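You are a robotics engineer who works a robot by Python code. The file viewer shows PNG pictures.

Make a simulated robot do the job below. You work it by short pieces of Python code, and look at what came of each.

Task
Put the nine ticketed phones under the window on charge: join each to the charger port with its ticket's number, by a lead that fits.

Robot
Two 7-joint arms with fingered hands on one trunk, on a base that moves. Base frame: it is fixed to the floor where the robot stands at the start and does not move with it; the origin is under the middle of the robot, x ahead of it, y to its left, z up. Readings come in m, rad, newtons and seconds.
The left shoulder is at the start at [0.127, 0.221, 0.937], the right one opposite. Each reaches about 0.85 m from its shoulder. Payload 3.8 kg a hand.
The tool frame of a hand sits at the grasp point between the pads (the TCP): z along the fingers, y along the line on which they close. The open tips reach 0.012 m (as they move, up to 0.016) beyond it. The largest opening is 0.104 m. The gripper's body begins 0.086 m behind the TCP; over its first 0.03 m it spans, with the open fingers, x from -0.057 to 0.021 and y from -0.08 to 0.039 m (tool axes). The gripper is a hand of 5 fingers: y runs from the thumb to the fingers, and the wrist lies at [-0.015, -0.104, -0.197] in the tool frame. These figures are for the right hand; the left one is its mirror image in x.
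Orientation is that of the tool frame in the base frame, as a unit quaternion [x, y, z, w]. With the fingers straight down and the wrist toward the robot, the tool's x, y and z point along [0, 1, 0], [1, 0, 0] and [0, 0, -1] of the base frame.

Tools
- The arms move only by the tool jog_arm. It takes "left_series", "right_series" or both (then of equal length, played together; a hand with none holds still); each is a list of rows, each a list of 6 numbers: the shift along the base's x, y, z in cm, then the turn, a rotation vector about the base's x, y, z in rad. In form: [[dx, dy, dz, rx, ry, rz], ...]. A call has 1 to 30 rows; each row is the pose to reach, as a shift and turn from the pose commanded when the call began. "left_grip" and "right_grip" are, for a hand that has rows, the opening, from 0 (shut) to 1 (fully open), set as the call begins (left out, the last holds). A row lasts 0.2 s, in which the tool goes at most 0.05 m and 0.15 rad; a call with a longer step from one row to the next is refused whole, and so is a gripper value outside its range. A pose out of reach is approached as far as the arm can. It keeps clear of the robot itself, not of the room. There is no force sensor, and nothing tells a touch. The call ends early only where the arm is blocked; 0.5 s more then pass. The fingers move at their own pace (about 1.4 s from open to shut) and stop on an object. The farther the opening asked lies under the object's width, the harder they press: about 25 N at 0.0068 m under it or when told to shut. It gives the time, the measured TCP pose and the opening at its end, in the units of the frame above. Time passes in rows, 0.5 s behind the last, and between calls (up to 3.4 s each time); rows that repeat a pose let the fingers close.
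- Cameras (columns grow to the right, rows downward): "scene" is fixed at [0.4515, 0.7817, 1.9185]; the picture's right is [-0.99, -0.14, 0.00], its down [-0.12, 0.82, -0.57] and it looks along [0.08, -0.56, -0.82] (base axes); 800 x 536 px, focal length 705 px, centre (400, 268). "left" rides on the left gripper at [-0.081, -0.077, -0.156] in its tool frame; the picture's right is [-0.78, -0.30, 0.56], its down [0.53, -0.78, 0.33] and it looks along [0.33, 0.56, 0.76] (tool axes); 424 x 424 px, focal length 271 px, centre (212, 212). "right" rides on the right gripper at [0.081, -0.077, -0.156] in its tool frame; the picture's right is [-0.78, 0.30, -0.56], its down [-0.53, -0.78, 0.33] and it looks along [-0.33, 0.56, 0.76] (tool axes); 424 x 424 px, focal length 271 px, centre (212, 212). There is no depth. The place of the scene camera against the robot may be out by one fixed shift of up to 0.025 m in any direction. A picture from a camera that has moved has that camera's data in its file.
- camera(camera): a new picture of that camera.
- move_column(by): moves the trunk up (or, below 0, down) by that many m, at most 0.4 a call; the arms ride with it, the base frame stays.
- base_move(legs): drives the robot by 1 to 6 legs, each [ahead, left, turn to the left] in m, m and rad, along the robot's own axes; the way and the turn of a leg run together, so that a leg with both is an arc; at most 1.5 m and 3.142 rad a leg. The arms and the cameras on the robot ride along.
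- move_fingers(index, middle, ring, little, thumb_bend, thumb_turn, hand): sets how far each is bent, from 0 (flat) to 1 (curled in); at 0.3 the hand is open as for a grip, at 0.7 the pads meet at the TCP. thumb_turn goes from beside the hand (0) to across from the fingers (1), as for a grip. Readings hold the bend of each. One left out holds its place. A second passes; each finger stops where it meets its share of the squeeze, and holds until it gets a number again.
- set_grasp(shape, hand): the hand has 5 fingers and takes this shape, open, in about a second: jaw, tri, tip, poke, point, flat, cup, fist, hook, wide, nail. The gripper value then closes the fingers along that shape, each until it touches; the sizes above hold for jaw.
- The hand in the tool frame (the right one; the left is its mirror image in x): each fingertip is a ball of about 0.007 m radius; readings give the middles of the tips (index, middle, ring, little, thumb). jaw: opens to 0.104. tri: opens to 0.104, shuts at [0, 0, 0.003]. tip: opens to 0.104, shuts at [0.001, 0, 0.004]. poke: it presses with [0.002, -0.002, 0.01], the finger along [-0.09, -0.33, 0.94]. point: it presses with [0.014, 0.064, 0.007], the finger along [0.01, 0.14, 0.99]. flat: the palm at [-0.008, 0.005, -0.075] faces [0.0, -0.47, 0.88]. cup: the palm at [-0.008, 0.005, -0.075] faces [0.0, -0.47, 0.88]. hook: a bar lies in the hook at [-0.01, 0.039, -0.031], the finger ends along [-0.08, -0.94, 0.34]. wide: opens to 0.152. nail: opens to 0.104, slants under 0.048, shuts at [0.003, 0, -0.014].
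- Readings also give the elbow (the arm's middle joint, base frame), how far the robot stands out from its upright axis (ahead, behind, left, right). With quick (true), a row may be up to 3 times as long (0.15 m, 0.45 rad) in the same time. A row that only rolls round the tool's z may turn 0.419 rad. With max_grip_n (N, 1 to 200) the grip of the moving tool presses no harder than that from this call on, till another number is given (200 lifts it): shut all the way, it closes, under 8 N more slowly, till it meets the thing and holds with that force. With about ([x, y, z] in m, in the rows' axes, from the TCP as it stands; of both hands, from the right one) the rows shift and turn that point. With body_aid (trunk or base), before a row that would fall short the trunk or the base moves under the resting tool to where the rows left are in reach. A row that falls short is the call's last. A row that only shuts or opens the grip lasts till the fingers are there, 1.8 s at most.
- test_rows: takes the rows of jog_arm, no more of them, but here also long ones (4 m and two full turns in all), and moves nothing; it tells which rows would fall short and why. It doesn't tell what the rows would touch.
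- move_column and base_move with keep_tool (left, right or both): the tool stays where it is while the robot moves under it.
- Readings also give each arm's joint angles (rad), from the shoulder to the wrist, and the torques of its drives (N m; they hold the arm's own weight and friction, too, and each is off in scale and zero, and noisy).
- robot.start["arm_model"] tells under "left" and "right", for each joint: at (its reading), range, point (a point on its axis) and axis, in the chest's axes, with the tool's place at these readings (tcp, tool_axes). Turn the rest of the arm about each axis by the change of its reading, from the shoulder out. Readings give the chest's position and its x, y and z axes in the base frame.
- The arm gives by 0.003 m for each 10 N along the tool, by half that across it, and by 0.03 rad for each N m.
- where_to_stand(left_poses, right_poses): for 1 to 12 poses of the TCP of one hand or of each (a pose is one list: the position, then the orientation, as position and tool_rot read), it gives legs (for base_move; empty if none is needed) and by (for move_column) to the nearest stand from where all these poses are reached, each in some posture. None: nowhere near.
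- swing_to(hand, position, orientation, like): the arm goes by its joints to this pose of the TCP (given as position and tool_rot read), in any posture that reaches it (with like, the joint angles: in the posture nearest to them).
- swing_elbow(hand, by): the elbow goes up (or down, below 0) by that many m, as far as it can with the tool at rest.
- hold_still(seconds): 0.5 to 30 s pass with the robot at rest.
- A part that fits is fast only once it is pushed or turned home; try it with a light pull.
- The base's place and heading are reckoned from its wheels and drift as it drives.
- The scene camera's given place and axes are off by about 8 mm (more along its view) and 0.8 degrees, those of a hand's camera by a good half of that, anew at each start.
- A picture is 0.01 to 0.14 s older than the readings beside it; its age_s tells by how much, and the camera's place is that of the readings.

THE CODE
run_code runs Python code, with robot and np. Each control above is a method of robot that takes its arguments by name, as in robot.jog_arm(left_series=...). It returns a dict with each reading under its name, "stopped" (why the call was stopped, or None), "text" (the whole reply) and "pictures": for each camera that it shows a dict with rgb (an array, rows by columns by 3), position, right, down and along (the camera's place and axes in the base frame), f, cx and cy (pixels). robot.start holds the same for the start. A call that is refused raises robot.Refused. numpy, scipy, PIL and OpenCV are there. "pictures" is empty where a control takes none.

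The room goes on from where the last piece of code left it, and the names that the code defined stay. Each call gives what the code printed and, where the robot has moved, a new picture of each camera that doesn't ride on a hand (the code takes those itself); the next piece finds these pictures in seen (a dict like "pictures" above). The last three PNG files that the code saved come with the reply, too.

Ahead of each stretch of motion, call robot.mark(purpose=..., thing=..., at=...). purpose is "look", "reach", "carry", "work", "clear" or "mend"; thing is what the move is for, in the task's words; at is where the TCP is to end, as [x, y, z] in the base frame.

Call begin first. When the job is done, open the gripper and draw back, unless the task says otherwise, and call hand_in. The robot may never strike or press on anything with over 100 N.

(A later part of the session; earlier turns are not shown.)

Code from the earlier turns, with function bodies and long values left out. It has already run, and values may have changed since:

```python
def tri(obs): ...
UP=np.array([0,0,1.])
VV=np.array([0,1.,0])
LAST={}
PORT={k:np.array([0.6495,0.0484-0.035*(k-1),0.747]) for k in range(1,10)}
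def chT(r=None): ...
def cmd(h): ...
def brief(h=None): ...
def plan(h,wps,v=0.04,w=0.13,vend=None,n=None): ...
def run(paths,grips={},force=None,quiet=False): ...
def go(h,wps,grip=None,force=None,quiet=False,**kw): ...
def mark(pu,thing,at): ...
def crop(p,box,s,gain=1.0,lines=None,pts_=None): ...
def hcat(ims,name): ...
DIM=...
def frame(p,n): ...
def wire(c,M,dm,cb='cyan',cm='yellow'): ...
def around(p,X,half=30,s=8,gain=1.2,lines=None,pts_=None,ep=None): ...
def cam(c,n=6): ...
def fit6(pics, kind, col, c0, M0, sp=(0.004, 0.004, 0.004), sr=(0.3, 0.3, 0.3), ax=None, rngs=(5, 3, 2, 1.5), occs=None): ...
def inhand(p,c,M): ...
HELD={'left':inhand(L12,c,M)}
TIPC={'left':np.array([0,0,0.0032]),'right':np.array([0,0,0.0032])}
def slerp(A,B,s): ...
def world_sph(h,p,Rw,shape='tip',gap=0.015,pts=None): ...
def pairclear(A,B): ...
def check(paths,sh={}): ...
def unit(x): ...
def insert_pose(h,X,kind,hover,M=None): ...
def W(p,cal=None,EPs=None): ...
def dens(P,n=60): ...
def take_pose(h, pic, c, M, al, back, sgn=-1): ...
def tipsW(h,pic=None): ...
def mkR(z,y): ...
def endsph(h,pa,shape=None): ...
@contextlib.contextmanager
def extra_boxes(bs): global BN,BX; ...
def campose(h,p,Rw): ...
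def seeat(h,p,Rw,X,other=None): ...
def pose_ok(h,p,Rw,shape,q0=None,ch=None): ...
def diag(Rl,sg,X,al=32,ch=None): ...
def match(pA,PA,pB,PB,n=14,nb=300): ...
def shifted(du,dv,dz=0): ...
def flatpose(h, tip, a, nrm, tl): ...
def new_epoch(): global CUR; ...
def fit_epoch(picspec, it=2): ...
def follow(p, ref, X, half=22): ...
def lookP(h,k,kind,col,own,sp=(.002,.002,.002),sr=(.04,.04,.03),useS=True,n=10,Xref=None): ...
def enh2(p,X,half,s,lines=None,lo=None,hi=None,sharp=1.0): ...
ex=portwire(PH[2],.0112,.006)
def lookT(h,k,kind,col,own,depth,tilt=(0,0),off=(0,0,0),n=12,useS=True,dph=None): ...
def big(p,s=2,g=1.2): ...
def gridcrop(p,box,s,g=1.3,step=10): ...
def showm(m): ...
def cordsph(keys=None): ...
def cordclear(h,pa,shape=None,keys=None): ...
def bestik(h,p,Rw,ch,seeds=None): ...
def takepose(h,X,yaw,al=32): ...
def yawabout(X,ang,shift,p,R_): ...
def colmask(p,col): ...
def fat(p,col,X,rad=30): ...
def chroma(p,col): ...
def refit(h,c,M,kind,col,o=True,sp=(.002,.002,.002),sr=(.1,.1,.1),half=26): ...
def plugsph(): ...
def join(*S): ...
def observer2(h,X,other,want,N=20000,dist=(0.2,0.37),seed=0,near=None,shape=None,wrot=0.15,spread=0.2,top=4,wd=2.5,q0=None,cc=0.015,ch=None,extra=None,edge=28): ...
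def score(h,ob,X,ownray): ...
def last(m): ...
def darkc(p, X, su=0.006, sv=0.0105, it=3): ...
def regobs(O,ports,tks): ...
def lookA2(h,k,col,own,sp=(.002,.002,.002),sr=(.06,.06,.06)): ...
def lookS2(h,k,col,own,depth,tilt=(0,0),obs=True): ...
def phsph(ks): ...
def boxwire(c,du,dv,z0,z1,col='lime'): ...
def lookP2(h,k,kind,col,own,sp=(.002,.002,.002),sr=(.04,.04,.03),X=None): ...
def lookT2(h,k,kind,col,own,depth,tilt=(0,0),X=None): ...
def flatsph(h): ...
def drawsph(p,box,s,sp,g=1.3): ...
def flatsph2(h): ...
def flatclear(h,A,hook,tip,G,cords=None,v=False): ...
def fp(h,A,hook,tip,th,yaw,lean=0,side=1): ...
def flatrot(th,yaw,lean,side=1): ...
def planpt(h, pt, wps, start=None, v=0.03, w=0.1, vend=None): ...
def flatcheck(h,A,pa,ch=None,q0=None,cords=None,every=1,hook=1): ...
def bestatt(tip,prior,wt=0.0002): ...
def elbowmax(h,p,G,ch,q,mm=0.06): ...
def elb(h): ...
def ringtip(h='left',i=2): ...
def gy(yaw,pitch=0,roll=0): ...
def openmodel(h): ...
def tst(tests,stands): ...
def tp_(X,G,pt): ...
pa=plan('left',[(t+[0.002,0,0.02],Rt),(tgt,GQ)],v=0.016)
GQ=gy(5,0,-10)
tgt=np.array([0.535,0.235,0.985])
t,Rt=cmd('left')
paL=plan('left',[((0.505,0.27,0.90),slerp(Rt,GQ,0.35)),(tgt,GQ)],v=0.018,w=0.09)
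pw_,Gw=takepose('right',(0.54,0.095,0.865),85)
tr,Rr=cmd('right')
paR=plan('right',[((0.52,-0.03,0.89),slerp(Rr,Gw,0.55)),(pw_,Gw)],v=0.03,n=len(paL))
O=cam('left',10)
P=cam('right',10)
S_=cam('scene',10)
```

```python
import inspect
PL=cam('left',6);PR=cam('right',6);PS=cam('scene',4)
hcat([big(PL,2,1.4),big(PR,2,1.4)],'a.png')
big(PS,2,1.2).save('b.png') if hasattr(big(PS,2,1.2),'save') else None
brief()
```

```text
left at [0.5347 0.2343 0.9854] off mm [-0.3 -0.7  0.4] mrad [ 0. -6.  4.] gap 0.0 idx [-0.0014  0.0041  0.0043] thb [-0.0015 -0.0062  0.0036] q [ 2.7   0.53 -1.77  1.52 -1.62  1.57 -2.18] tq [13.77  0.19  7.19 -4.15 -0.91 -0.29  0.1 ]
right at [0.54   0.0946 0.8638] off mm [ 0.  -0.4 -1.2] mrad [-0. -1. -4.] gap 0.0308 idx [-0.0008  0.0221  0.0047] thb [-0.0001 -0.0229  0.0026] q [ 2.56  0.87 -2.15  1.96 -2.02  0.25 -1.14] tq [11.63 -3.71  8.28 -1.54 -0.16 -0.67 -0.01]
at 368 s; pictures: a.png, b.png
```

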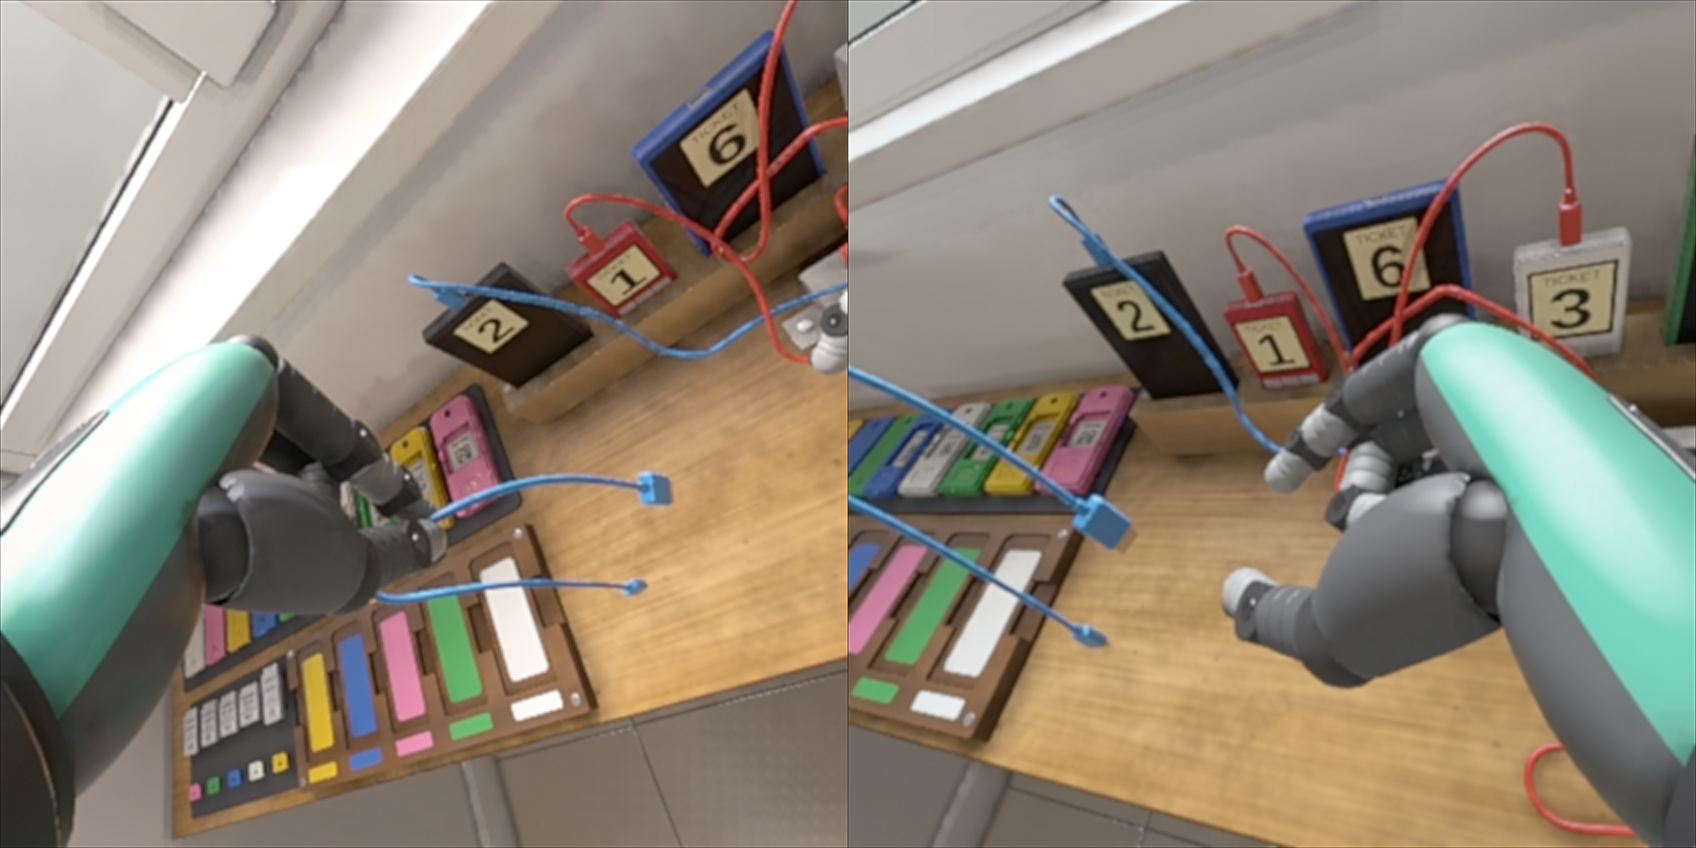

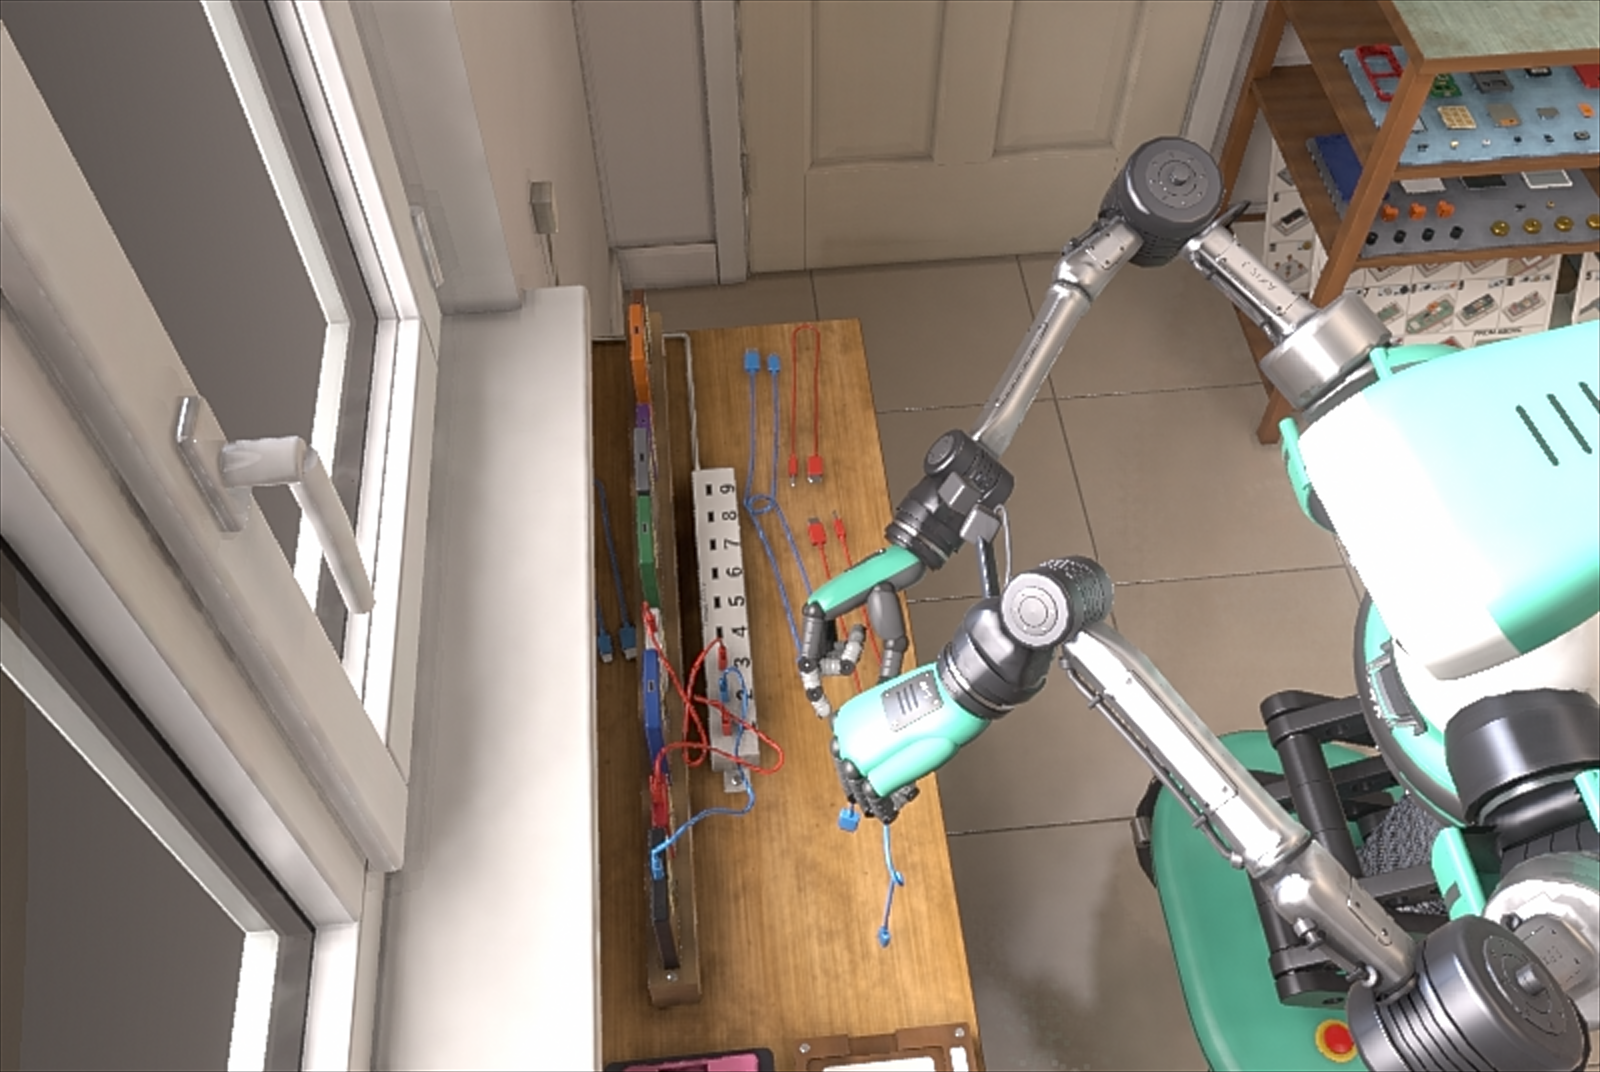

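```python
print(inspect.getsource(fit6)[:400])
print(DIM)
A,r=tri([(W(PL),327,244),(W(PR),127,260),(W(PS),424,410)]);print(A,r)
A,r=tri([(W(PL),327,244),(W(PR),127,260)]);print(A,r)
C,r=tri([(W(PL),317,292),(W(PR),120,317),(W(PS),442,468)]);print(C,r)
C,r=tri([(W(PL),317,292),(W(PR),120,317)]);print(C,r)
```

```text
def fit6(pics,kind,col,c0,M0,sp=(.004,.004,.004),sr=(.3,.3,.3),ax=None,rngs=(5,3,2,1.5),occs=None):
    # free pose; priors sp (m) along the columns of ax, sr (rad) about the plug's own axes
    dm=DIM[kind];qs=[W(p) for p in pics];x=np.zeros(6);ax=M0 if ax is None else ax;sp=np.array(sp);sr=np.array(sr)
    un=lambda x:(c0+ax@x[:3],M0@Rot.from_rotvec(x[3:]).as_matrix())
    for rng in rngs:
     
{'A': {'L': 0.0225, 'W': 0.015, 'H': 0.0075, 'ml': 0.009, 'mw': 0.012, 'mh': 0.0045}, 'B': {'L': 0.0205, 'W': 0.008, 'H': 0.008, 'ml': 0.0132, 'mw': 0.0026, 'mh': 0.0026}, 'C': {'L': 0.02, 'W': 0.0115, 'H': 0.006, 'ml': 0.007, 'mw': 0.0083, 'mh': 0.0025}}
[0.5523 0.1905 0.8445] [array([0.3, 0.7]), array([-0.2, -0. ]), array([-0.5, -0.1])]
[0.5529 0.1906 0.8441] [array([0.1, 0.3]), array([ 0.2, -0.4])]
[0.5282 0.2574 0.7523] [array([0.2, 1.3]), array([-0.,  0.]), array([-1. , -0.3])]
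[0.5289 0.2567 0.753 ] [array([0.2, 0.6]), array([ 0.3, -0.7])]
at 368 s; pictures: none, as the robot has not moved
```

```python
M0=frame(unit([0,-0.1,-1]),-VV)
c,M,E,x=fit6([PL,PR,PS],'A','blue',A,M0)
print(c,M.T,[len(e) for e in E],x)
hcat([around(PL,c,24,11,1.4,wire(c,M,DIM['A']),None,E[0]),around(PR,c,24,11,1.4,wire(c,M,DIM['A']),None,E[1]),around(PS,c,24,11,1.4,wire(c,M,DIM['A']),None,E[2])],'a.png')
print(TIPC)
```

```text
[0.5519 0.1905 0.8443] [[-0.0171 -0.0786 -0.9968]
 [ 0.9471 -0.3208  0.0091]
 [-0.3204 -0.9439  0.0799]] [33, 50, 28] [-0.0003 -0.001   0.0002  0.326   0.018  -0.0204]
{'left': array([0.    , 0.    , 0.0032]), 'right': array([0.    , 0.    , 0.0032])}
at 368 s; pictures: a.png
```

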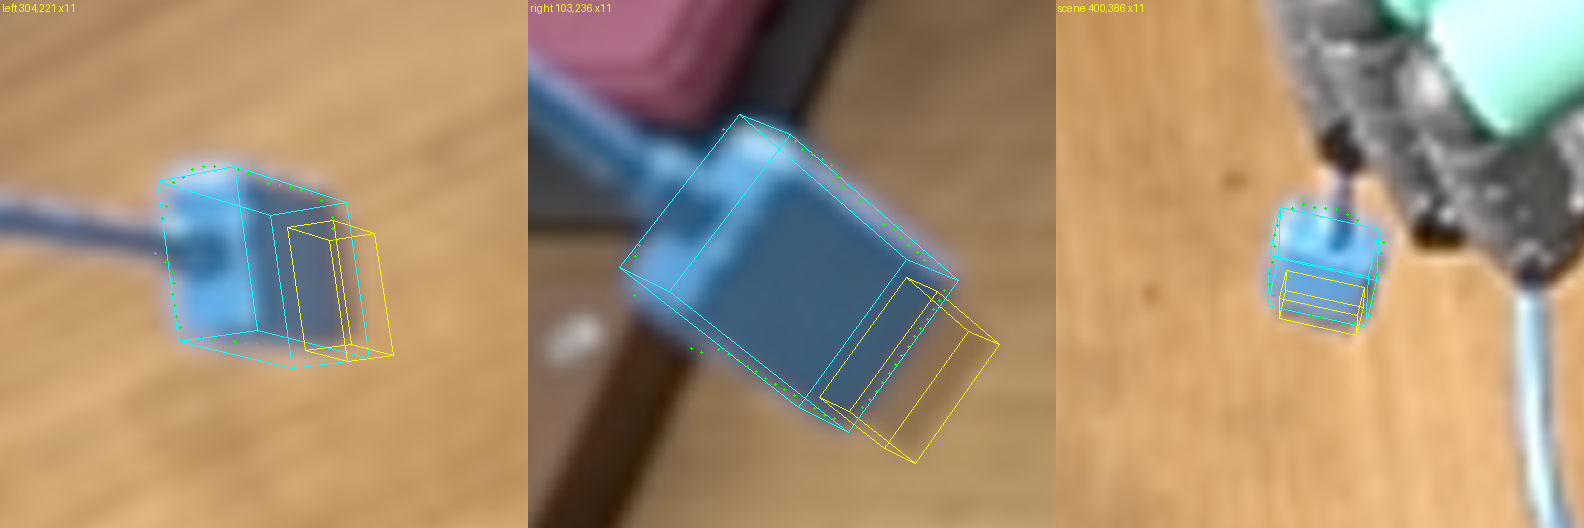

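```python
cA,MA=c,M
pt,Rt=take_pose('right',PR,c,M,32,0.006,sgn=1);z=Rt.apply([0,0,1]);print(pt,z)
pa=plan('right',[(pt-z*0.04,Rt),(pt-z*0.016,Rt)],vend=0.012)
check({'right':pa},{'right':('tip',0.03)})
check({'right':pa+[(pt,Rt)]},{'right':('tip',0.03)})
print(cordclear('right',pa+[(pt,Rt)],('tip',0.03)) if True else 0)
```

```text
[0.5513 0.188  0.8543] [ 0.2601  0.7588 -0.5971]
right n 5 err 0.0000 margin 0.48 |j6| 0.44 body ((0.119, 8, 'charger'), 0) fingers ((0.1141, 2, 'ph6'), 0) q [ 2.17  0.64 -1.65  1.94 -2.38  0.89 -0.83]
between (0.0484, 2)
right n 6 err 0.0000 margin 0.44 |j6| 0.44 body ((0.1107, 8, 'table'), 5) fingers ((0.1124, 1, 'ph1'), 5) q [ 2.13  0.6  -1.63  1.91 -2.42  0.9  -0.83]
between (0.0484, 2)
cords right (0.0524, 5, 1, [0.634, 0.16, 0.833])
None
at 368 s; pictures: none, as the robot has not moved
```

```python
mark('reach','charger plug of the lead for phone 4',pt)
run({'right':pa})
c,M,P,O=refit('right',cA,MA,'A','blue')
```

```text
right at [0.5443 0.1788 0.8628] off mm [-2.8  2.9 -1. ] mrad [7. 0. 3.] gap 0.0308 idx [-0.0008  0.0221  0.0047] thb [-0.0001 -0.0229  0.0026] q [ 2.4   0.6  -1.9   1.95 -2.37  0.76 -0.65] tq [12.85 -0.89  8.04 -1.14 -0.63 -0.2  -0.01]
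c [0.5534 0.1911 0.8406] axis [ 0.0204 -0.0609 -0.9979] n [-0.339  -0.9394  0.0504] [68, 27] in hand [-0.0086  0.0037  0.0238] alpha 33.4 pinch on plug (along,width,thick) mm [-18.   -3.2  12.4] y axis [ 0.033  0.999 -0.026]
at 369 s; pictures: scene, a.png
```

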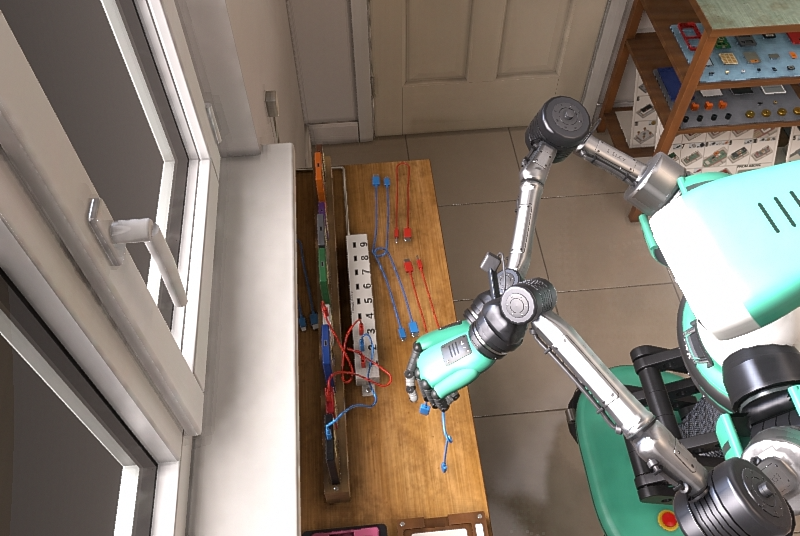

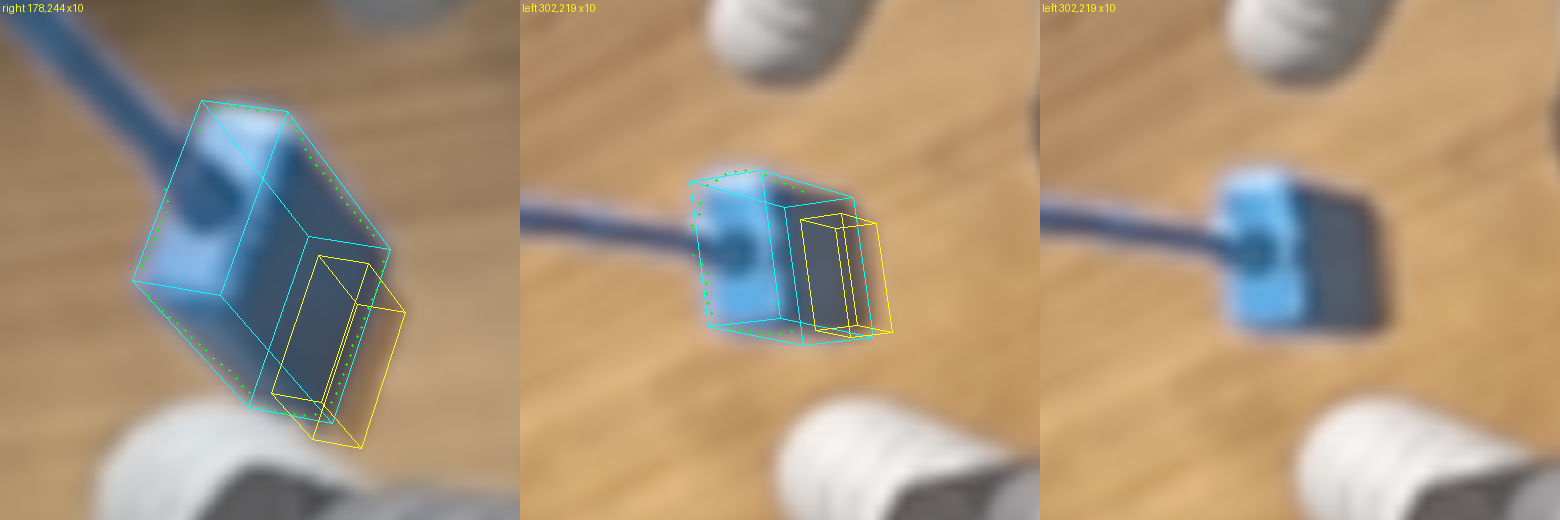

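```python
for pics in([P,PR],[P,PR,O],[P]):
    c2,M2,E,x=fit6(pics,'A','blue',c,M,sp=(.004,.004,.004),sr=(.1,.1,.1),rngs=(4,3,2,1.5));print(c2,M2[:,0],M2[:,2],[len(e) for e in E])
c2,M2,E,x=fit6([P,PR],'A','blue',c,M,sp=(.004,.004,.004),sr=(.1,.1,.1),rngs=(4,3,2,1.5))
hcat([around(P,c2,26,10,1.4,wire(c2,M2,DIM['A']),None,E[0]),around(PR,c2,26,10,1.4,wire(c2,M2,DIM['A']),None,E[1]),around(O,c2,26,10,1.4,wire(c2,M2,DIM['A']))],'a.png')
print(HELD)
```

```text
[0.5512 0.1898 0.8446] [ 0.0572 -0.0448 -0.9974] [-0.3318 -0.9431  0.0233] [70, 55]
[0.5516 0.1901 0.8441] [ 0.0306 -0.0507 -0.9982] [-0.3097 -0.95    0.0387] [70, 51, 27]
[0.5549 0.1919 0.8382] [ 0.0059 -0.0686 -0.9976] [-0.3512 -0.9342  0.0622] [67]
{'left': (array([ 0.    , -0.0025, -0.003 ]), array([[ 0.0499,  0.    , -0.9988],
       [ 0.    , -1.    ,  0.    ],
       [-0.9988, -0.    , -0.0499]])), 'right': (array([-0.0028, -0.0014,  0.0059]), array([[-0.9166,  0.0374, -0.3981],
       [ 0.0573,  0.9976, -0.0382],
       [ 0.3957, -0.0578, -0.9166]]))}
at 369 s; pictures: a.png
```

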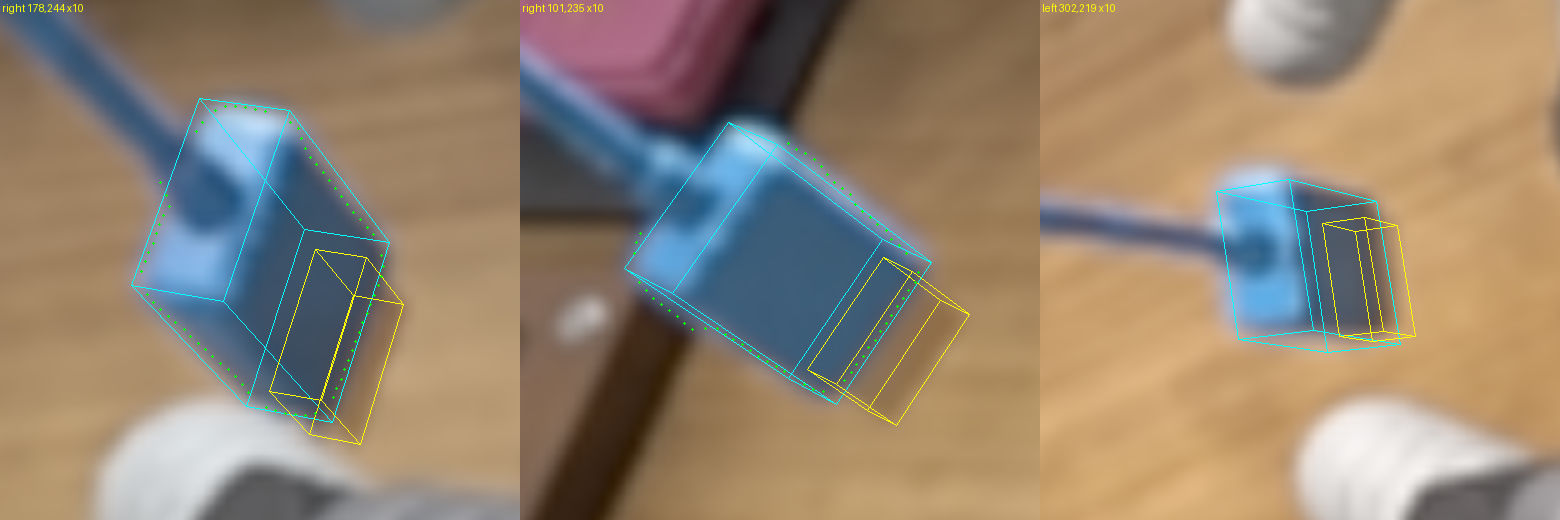

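```python
c=np.array([0.5519,0.1903,0.8437]);M=frame([0.02,-0.06,-0.998],[-0.325,-0.945,0.045])
pt,Rt=take_pose('right',P,c,M,32,0.006,sgn=1)
pa=plan('right',[(pt,Rt)],v=0.012)
run({'right':pa},{'right':0.25})
P2=cam('right',10);O2=cam('left',10)
c2,M2,E,x=fit6([P2,PR,O2],'A','blue',c,M,sp=(.003,.003,.003),sr=(.1,.1,.1),rngs=(4,3,2,1.5))
ct,Mt=inhand(P2,c2,M2);T=np.array(LAST['right_fingertips']);mid=(T[0]+T[4])/2
print(c2,'in hand',ct,'alpha %.1f'%np.degrees(np.arcsin(Mt[2,0])),'pinch',np.round(1e3*Mt.T@(mid-ct),1),Mt[1])
hcat([around(P2,c2,26,10,1.4,wire(c2,M2,DIM['A']),None,E[0]),around(O2,c2,26,10,1.4,wire(c2,M2,DIM['A'])),around(O2,c2,26,10,1.4)],'a.png')
```

```text
right at [0.5525 0.1845 0.8535] off mm [-0.2 -0.6 -0.2] mrad [4. 3. 6.] gap 0.0266 idx [0.0002 0.0202 0.0046] thb [-0.0003 -0.0211  0.0029] q [ 2.38  0.57 -1.92  1.93 -2.48  0.76 -0.56] tq [13.66 -1.81  8.25 -1.34 -0.48 -0.12 -0.06]
[0.5512 0.1895 0.845 ] in hand [-0.0039 -0.0028  0.0071] alpha 31.4 pinch [-5.1  2.2  0.9] [-0.0254  0.9997  0.0048]
at 371 s; pictures: scene, a.png
```

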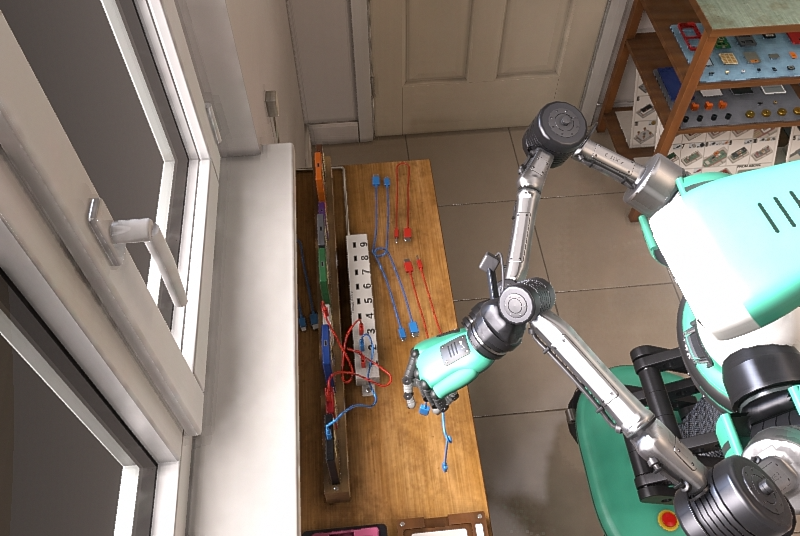

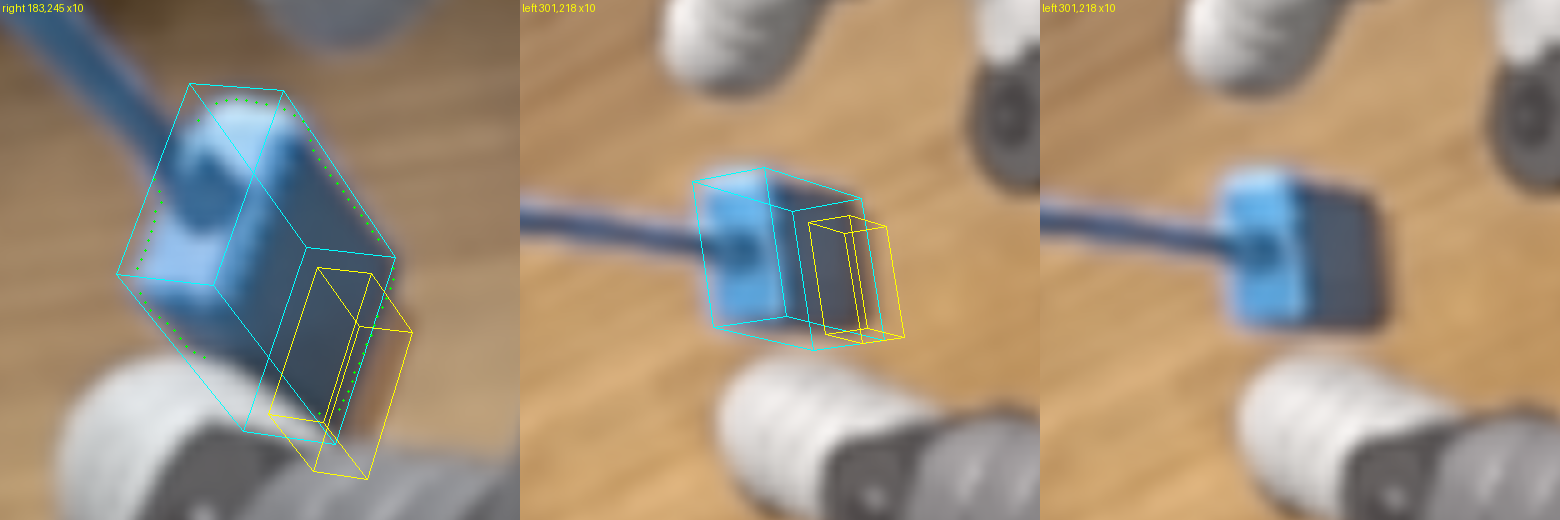

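```python
run({'right':[cmd('right')]},{'right':0},force=12)
P3=cam('right',10);O3=cam('left',10)
cg=c2+M2[:,1]*0.002
c3,M3,E,x=fit6([P3,O3],'A','blue',cg,M2,sp=(.001,.002,.002),sr=(.1,.1,.1),rngs=(4,3,2,1.5))
ct,Mt=inhand(P3,c3,M3);T=np.array(LAST['right_fingertips']);mid=(T[0]+T[4])/2
print(c3,'in hand',ct,'alpha %.1f'%np.degrees(np.arcsin(Mt[2,0])),'pinch',np.round(1e3*Mt.T@(mid-ct),1),Mt[1]);brief('left')
hcat([around(P3,c3,26,10,1.4,wire(c3,M3,DIM['A']),None,E[0]),around(O3,c3,26,10,1.4,wire(c3,M3,DIM['A'])),around(O3,c3,26,10,1.4)],'a.png')
```

```text
right at [0.5523 0.1845 0.8536] off mm [-0.4 -0.6 -0.1] mrad [4. 3. 6.] gap 0.0135 idx [0.0023 0.0115 0.0039] thb [ 0.0004 -0.0141  0.0026] q [ 2.38  0.57 -1.92  1.93 -2.48  0.76 -0.56] tq [13.33 -1.16  8.22 -1.17 -0.61 -0.07 -0.03]
[0.5531 0.1899 0.8439] in hand [-0.0045 -0.0009  0.0086] alpha 32.0 pinch [-7.8 -0.5  1.4] [0.0035 0.9962 0.0875]
left at [0.5357 0.2353 0.985 ] off mm [0.7 0.3 0. ] mrad [1. 3. 2.] gap 0.0 idx [-0.0014  0.0041  0.0043] thb [-0.0015 -0.0062  0.0036] q [ 2.71  0.52 -1.78  1.51 -1.61  1.56 -2.18] tq [13.41 -0.52  7.35 -4.51 -0.81 -0.22  0.  ]
at 372 s; pictures: scene, a.png
```

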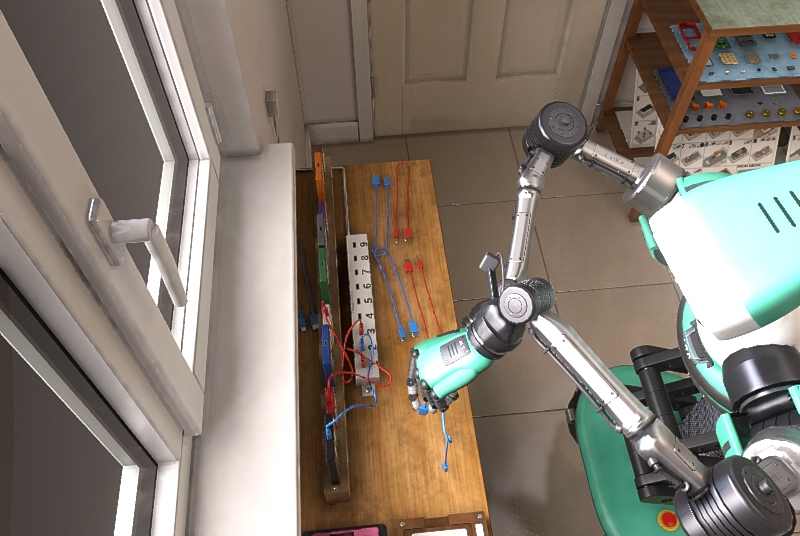

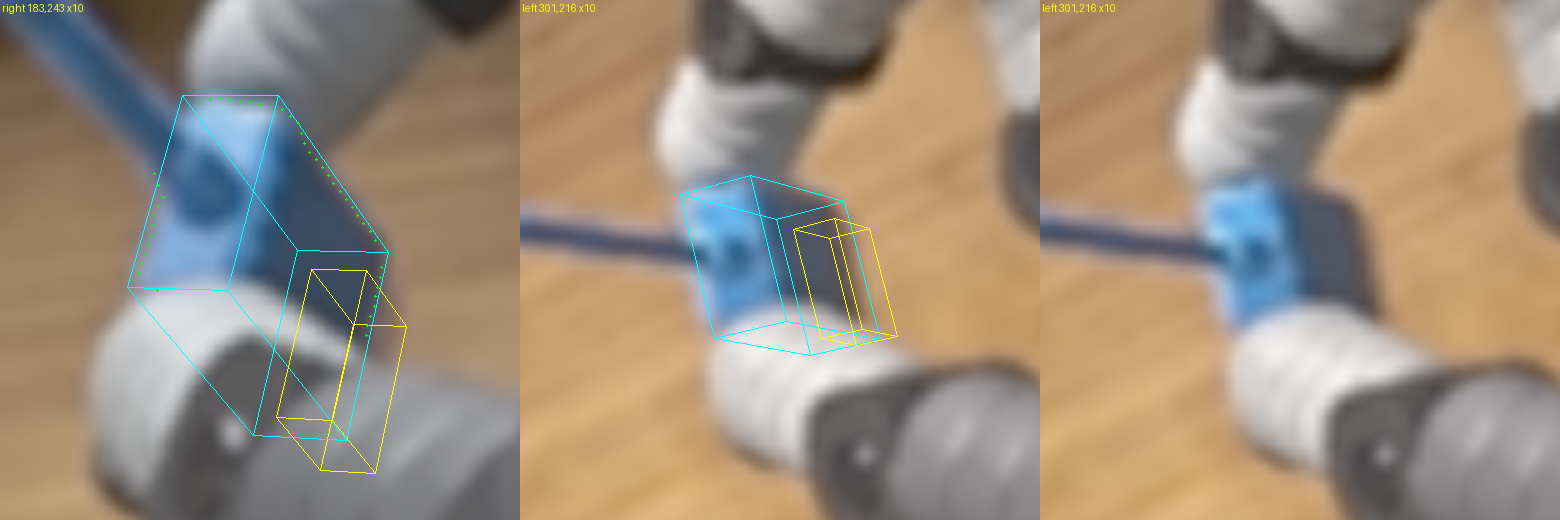

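```python
HELD['right']=(ct,Mt)
ph,Rh=insert_pose('right',PORT[4],'A',0.010);print(ph,Rh.apply([0,0,1]),Rh.apply([0,1,0]))
pm=np.array([0.555,0.02,0.855]);Rm=slerp(cmd('right')[1],Rh,0.6)
paR1=plan('right',[(pm,Rm)]);paL1=plan('left',[(np.array([0.525,0.125,0.875]),cmd('left')[1])])
n=max(len(paR1),len(paL1));paR1=plan('right',[(pm,Rm)],n=n);paL1=plan('left',[(np.array([0.525,0.125,0.875]),cmd('left')[1])],n=n)
check({'right':paR1,'left':paL1});cordclear('right',paR1);cordclear('left',paL1)
paR=plan('right',[(pm,Rm),(ph+np.array([-0.015,0,0.04]),Rh),(ph,Rh)],vend=0.012)
check({'right':paR});cordclear('right',paR)
```

```text
[ 0.642  -0.0579  0.7886] [ 0.8446 -0.0723 -0.5305] [-0.0875 -0.9962 -0.0035]
left n 8 err 0.0000 margin 0.31 |j6| 1.58 body ((0.1457, 12, 'ph6'), 7) fingers ((0.1409, 2, 'ph6'), 7) q [ 2.44  0.31 -1.69  1.56 -1.82  1.58 -1.88]
right n 8 err 0.0000 margin 0.27 |j6| 0.86 body ((0.1081, 8, 'table'), 6) fingers ((0.1087, 0, 'charger'), 4) q [ 2.26  0.7  -1.79  2.11 -2.56  1.6  -0.22]
between (-0.0077, 7)
cords right (0.0588, 0, 1, [0.634, 0.16, 0.833])
cords left (0.1015, 7, 1, [0.631, 0.158, 0.827])
right n 14 err 0.0000 margin 0.23 |j6| 0.87 body ((0.0225, 7, 'charger'), 13) fingers ((0.0295, 0, 'charger'), 13) q [ 2.26  0.4  -2.05  1.56 -2.37  1.67  0.1 ]
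between (0.0758, 0)
cords right (0.0132, 13, 3, [0.647, -0.022, 0.789])
at 372 s; pictures: none, as the robot has not moved
```

```python
for pl,Rl,pm,fr in[((0.525,0.15,0.875),gy(-15,0,-15),(0.555,0.05,0.855),0.4),((0.525,0.15,0.875),gy(-15,0,10),(0.555,0.05,0.855),0.4),((0.525,0.15,0.875),gy(0,0,15),(0.555,0.05,0.85),0.3),((0.525,0.15,0.875),gy(-20,0,20),(0.555,0.05,0.85),0.4)]:
    pm=np.array(pm);Rm=slerp(cmd('right')[1],Rh,fr)
    paR1=plan('right',[(pm,Rm)],n=7);paL1=plan('left',[(np.array(pl),Rl)],n=7);print(pl,Rl.apply([0,0,1]))
    check({'right':paR1,'left':paL1})
```

```text
(0.525, 0.15, 0.875) [ 0.067   0.25   -0.9659]
left n 7 err 0.0000 margin 0.32 |j6| 1.46 body ((0.1473, 7, 'ph2'), 5) fingers ((0.1436, 0, 'table'), 6) q [ 2.4   0.46 -1.64  1.7  -1.87  1.46 -2.23]
right n 7 err 0.0000 margin 0.25 |j6| 0.85 body ((0.1088, 8, 'table'), 5) fingers ((0.1084, 0, 'charger'), 4) q [ 2.19  0.79 -1.72  2.14 -2.61  1.35 -0.42]
between (-0.0308, 5)
(0.525, 0.15, 0.875) [-0.0449 -0.1677 -0.9848]
left n 7 err 0.0000 margin 0.32 |j6| 1.23 body ((0.1381, 13, 'ph2'), 6) fingers ((0.1436, 0, 'table'), 6) q [ 2.25  0.68 -1.49  1.75 -1.73  1.23 -2.21]
right n 7 err 0.0000 margin 0.25 |j6| 0.85 body ((0.1088, 8, 'table'), 5) fingers ((0.1084, 0, 'charger'), 4) q [ 2.19  0.79 -1.72  2.14 -2.61  1.35 -0.42]
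between (0.027, 5)
(0.525, 0.15, 0.875) [ 0.     -0.2588 -0.9659]
left n 7 err 0.0000 margin 0.32 |j6| 1.27 body ((0.1442, 12, 'ph2'), 6) fingers ((0.1436, 0, 'table'), 6) q [ 2.27  0.68 -1.51  1.81 -1.83  1.27 -1.86]
right n 7 err 0.0000 margin 0.24 |j6| 0.83 body ((0.1042, 8, 'table'), 6) fingers ((0.1039, 0, 'charger'), 6) q [ 2.13  0.88 -1.67  2.15 -2.62  1.19 -0.54]
between (0.0393, 5)
(0.525, 0.15, 0.875) [-0.117  -0.3214 -0.9397]
left n 7 err 0.0000 margin 0.33 |j6| 1.11 body ((0.1276, 18, 'ph2'), 6) fingers ((0.1437, 0, 'table'), 6) q [ 2.15  0.75 -1.41  1.72 -1.59  1.11 -2.34]
right n 7 err 0.0000 margin 0.24 |j6| 0.85 body ((0.1038, 8, 'table'), 6) fingers ((0.1044, 0, 'charger'), 6) q [ 2.18  0.79 -1.72  2.14 -2.62  1.35 -0.41]
between (0.0555, 3)
at 372 s; pictures: none, as the robot has not moved
```

```python
pm=np.array([0.555,0.05,0.85]);Rm=slerp(cmd('right')[1],Rh,0.3)
paR1=plan('right',[(pm,Rm)],n=9);paL1=plan('left',[(np.array([0.53,0.19,0.95]),gy(3,0,3)),(np.array([0.525,0.15,0.875]),gy(0,0,15))],n=9)
check({'right':paR1,'left':paL1})
mark('carry','lead for phone 4',pm)
run({'right':paR1,'left':paL1})
PL=cam('left',6);PR=cam('right',6);PS=cam('scene',4)
hcat([big(PL,2,1.4),big(PR,2,1.4)],'a.png')
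```

```text
left n 9 err 0.0000 margin 0.31 |j6| 1.28 body ((0.1442, 12, 'ph2'), 8) fingers ((0.1436, 0, 'table'), 8) q [ 2.25  0.68 -1.49  1.81 -1.84  1.28 -1.86]
right n 9 err 0.0000 margin 0.23 |j6| 0.82 body ((0.1042, 8, 'table'), 8) fingers ((0.1039, 0, 'charger'), 8) q [ 2.1   0.88 -1.64  2.15 -2.63  1.2  -0.56]
between (0.0406, 8)
right at [0.5527 0.0486 0.8503] off mm [-2.3 -1.4  0.3] mrad [3. 1. 2.] gap 0.0132 idx [0.0023 0.0115 0.0039] thb [ 0.0016 -0.0138  0.0017] q [ 2.42  0.84 -1.96  2.17 -2.57  1.11 -0.39] tq [11.52 -3.08  7.8  -0.75 -0.79  0.07 -0.03]
left at [0.5254 0.1531 0.8773] off mm [0.4 3.1 2.3] mrad [-2. -2.  3.] gap 0.0 idx [-0.0014  0.0041  0.0043] thb [-0.0015 -0.0062  0.0036] q [ 2.43  0.69 -1.68  1.81 -1.74  1.18 -1.83] tq [13.97 -0.38  8.88 -2.69 -0.7  -0.46 -0.03]
at 375 s; pictures: scene, a.png
```

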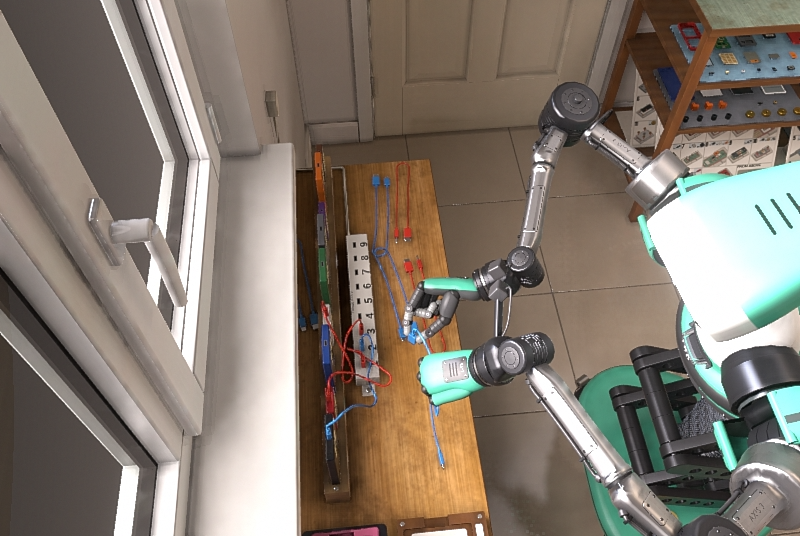

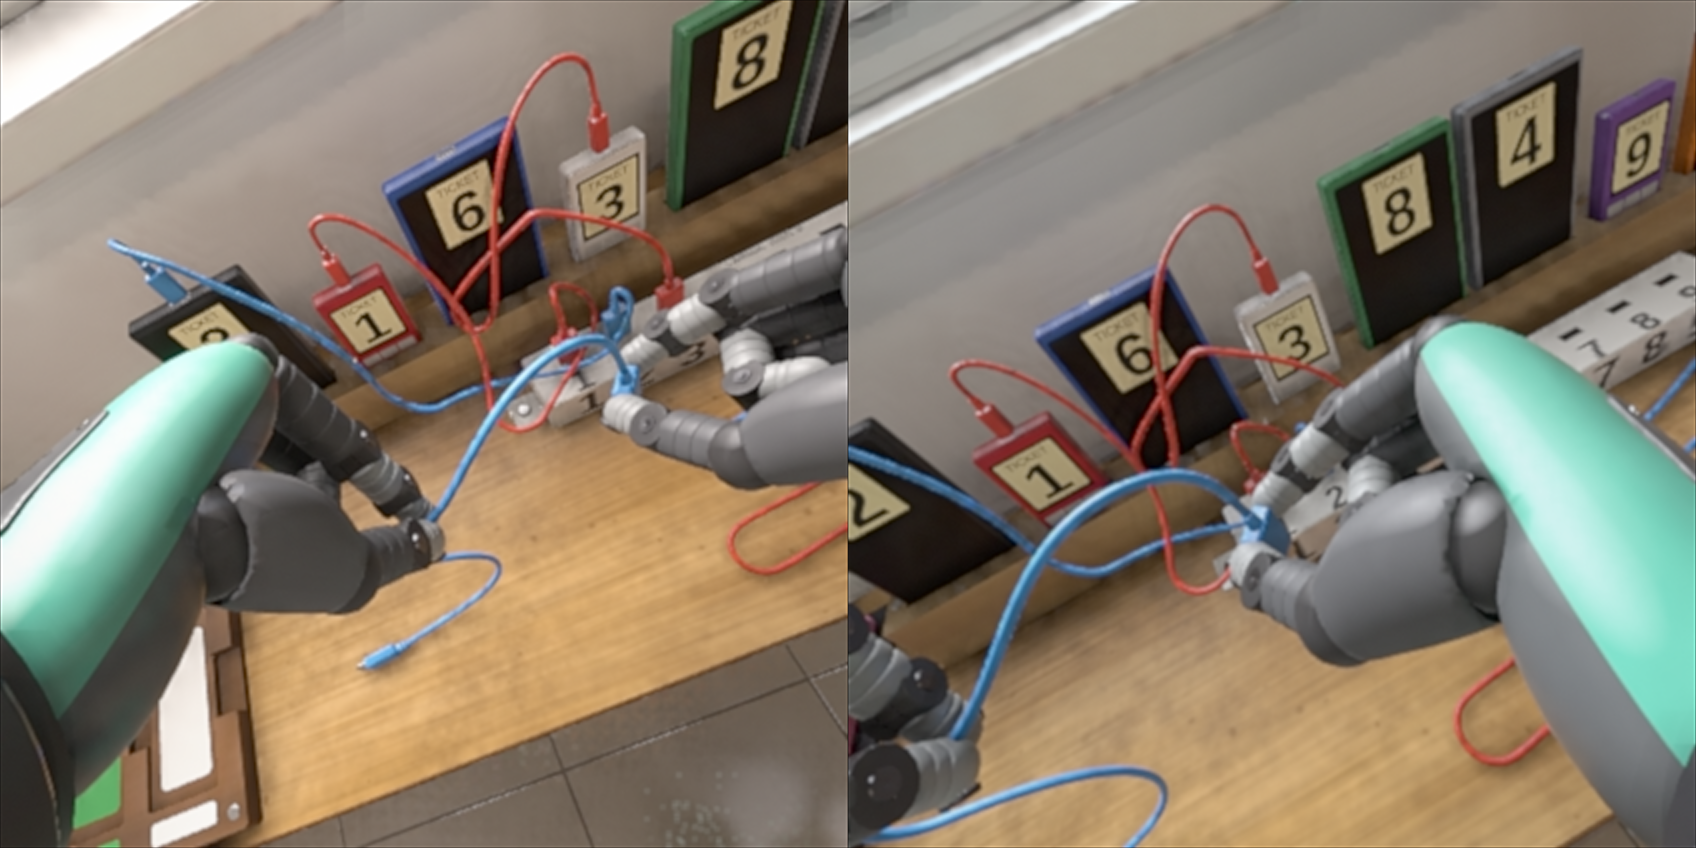

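```python
paR=plan('right',[(ph+np.array([-0.02,0.0,0.045]),Rh),(ph,Rh)],vend=0.012)
oth=endsph('right',paR)
pred=dens(np.array([[0.647,-0.057,0.80],[0.64,-0.04,0.84],[0.61,0.0,0.83],[0.58,0.04,0.77],[0.56,0.09,0.725],[0.54,0.25,0.725]]),0.01) if True else None
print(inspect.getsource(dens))
ex=(np.array(pred),np.full(len(pred),0.003))
ob=observer2('left',PORT[4]+UP*0.004,oth,unit([-0.62,0.73,0.3]),shape=('tip',0.026),N=12000,dist=(0.28,0.37),spread=0.1,extra=ex)
```

```text
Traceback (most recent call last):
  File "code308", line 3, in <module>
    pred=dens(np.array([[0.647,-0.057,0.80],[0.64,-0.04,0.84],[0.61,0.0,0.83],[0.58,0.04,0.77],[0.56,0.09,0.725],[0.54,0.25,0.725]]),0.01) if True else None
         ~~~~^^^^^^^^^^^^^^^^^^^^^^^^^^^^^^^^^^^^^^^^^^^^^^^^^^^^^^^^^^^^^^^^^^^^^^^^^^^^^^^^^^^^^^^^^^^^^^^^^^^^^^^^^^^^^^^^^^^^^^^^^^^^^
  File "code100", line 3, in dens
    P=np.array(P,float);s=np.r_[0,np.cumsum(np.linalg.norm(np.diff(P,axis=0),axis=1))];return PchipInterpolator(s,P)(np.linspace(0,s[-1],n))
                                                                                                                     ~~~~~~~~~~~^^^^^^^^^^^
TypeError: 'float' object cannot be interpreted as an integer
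at 375 s; pictures: none, as the robot has not moved
```

```python
pred=dens(np.array([[0.647,-0.057,0.80],[0.64,-0.04,0.84],[0.61,0.0,0.83],[0.58,0.04,0.77],[0.56,0.09,0.725],[0.54,0.25,0.725]]),40)
ex=(np.array(pred),np.full(len(pred),0.003))
ob=observer2('left',PORT[4]+UP*0.004,oth,unit([-0.62,0.73,0.3]),shape=('tip',0.026),N=12000,dist=(0.28,0.37),spread=0.1,extra=ex)
```

```text
cost 1.10 D 0.32 tcp [0.633 0.119 0.847] z [ 0.69 -0.27 -0.67] y [ 0.38 -0.64  0.66] turn 70 cam [0.445 0.153 0.873] px [384. 161.] q [ 1.82  0.73 -1.39  1.75 -2.72  0.41 -2.46] cordlos 0.013
cost 1.10 D 0.32 tcp [0.633 0.12  0.845] z [ 0.66 -0.33 -0.68] y [ 0.4  -0.6   0.69] turn 67 cam [0.447 0.159 0.877] px [385. 175.] q [ 1.8   0.74 -1.37  1.73 -2.67  0.36 -2.45] cordlos 0.011
cost 1.12 D 0.34 tcp [0.602 0.147 0.817] z [ 0.62 -0.15 -0.77] y [ 0.5  -0.68  0.54] turn 64 cam [0.417 0.164 0.868] px [334. 117.] q [ 2.    0.82 -1.6   1.88 -2.62  0.55 -2.39] cordlos 0.017
cost 1.13 D 0.36 tcp [0.547 0.141 0.779] z [ 0.02 -0.64 -0.77] y [ 0.99 -0.08  0.09] turn 26 cam [0.458 0.185 0.944] px [335. 154.] q [ 1.94  0.89 -1.54  1.88 -1.99  0.63 -1.82] cordlos 0.003
[4154  705 3746 2799  368] 228
at 375 s; pictures: none, as the robot has not moved
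```

```python
po,Ro=ob[2];p0,R0=cmd('left')
paL=[(p0,R0)]+plan('left',[(p0+np.array([0.005,0.02,0.015]),slerp(R0,Ro,0.2)),(np.array([0.57,0.17,0.86]),slerp(R0,Ro,0.7)),(po,Ro)],vend=0.02)
paR=[cmd('right')]*2+plan('right',[(ph+np.array([-0.02,0.0,0.045]),Rh),(ph,Rh)],vend=0.012)
check({'left':paL,'right':paR},{'left':('tip',0.026)});cordclear('left',paL,('tip',0.026));cordclear('right',paR)
```

```text
left n 13 err 0.0000 margin 0.24 |j6| 0.55 body ((0.0786, 7, 'ph1'), 10) fingers ((0.0757, 3, 'table'), 10) q [ 1.98  0.82 -1.57  1.88 -2.62  0.56 -2.42]
right n 13 err 0.0000 margin 0.21 |j6| 1.13 body ((0.0225, 7, 'charger'), 12) fingers ((0.0295, 0, 'charger'), 12) q [ 2.27  0.4  -2.04  1.57 -2.37  1.67  0.1 ]
between (0.0368, 8)
cords left (0.0161, 10, 0, [0.627, 0.152, 0.814])
cords right (0.0134, 12, 3, [0.647, -0.022, 0.789])
at 375 s; pictures: none, as the robot has not moved
```

```python
po=po+np.array([-0.008,0.003,0])
paL=[(p0,R0)]+plan('left',[(p0+np.array([0.005,0.02,0.015]),slerp(R0,Ro,0.2)),(np.array([0.565,0.172,0.86]),slerp(R0,Ro,0.7)),(po,Ro)],vend=0.02)
mark('carry','charger plug of the lead for phone 4 to port 4',ph)
run({'left':paL,'right':paR},{'left':0.25})
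PL=cam('left',10);PR=cam('right',10)
hcat([big(PL,2,1.4),big(PR,2,1.4)],'a.png')
```

```text
left at [0.5944 0.1495 0.818 ] off mm [ 0.7 -0.6  1.3] mrad [-5.  2.  2.] gap 0.0267 idx [0.0004 0.0197 0.0042] thb [ 0.0005 -0.021   0.0022] q [ 2.18  0.83 -1.8   1.92 -2.7   0.51 -2.2 ] tq [13.85 -0.99  9.83 -1.46 -0.55 -0.27  0.01]
right at [ 0.6413 -0.0584  0.7886] off mm [-0.7 -0.6 -0. ] mrad [-0. -2.  5.] gap 0.0128 idx [0.0023 0.0115 0.0039] thb [ 0.0022 -0.0139  0.0017] q [ 2.25  0.42 -2.02  1.58 -2.4   1.68  0.08] tq [15.6  -0.92  7.07 -0.74 -0.78  0.52 -0.03]
at 380 s; pictures: scene, a.png
```

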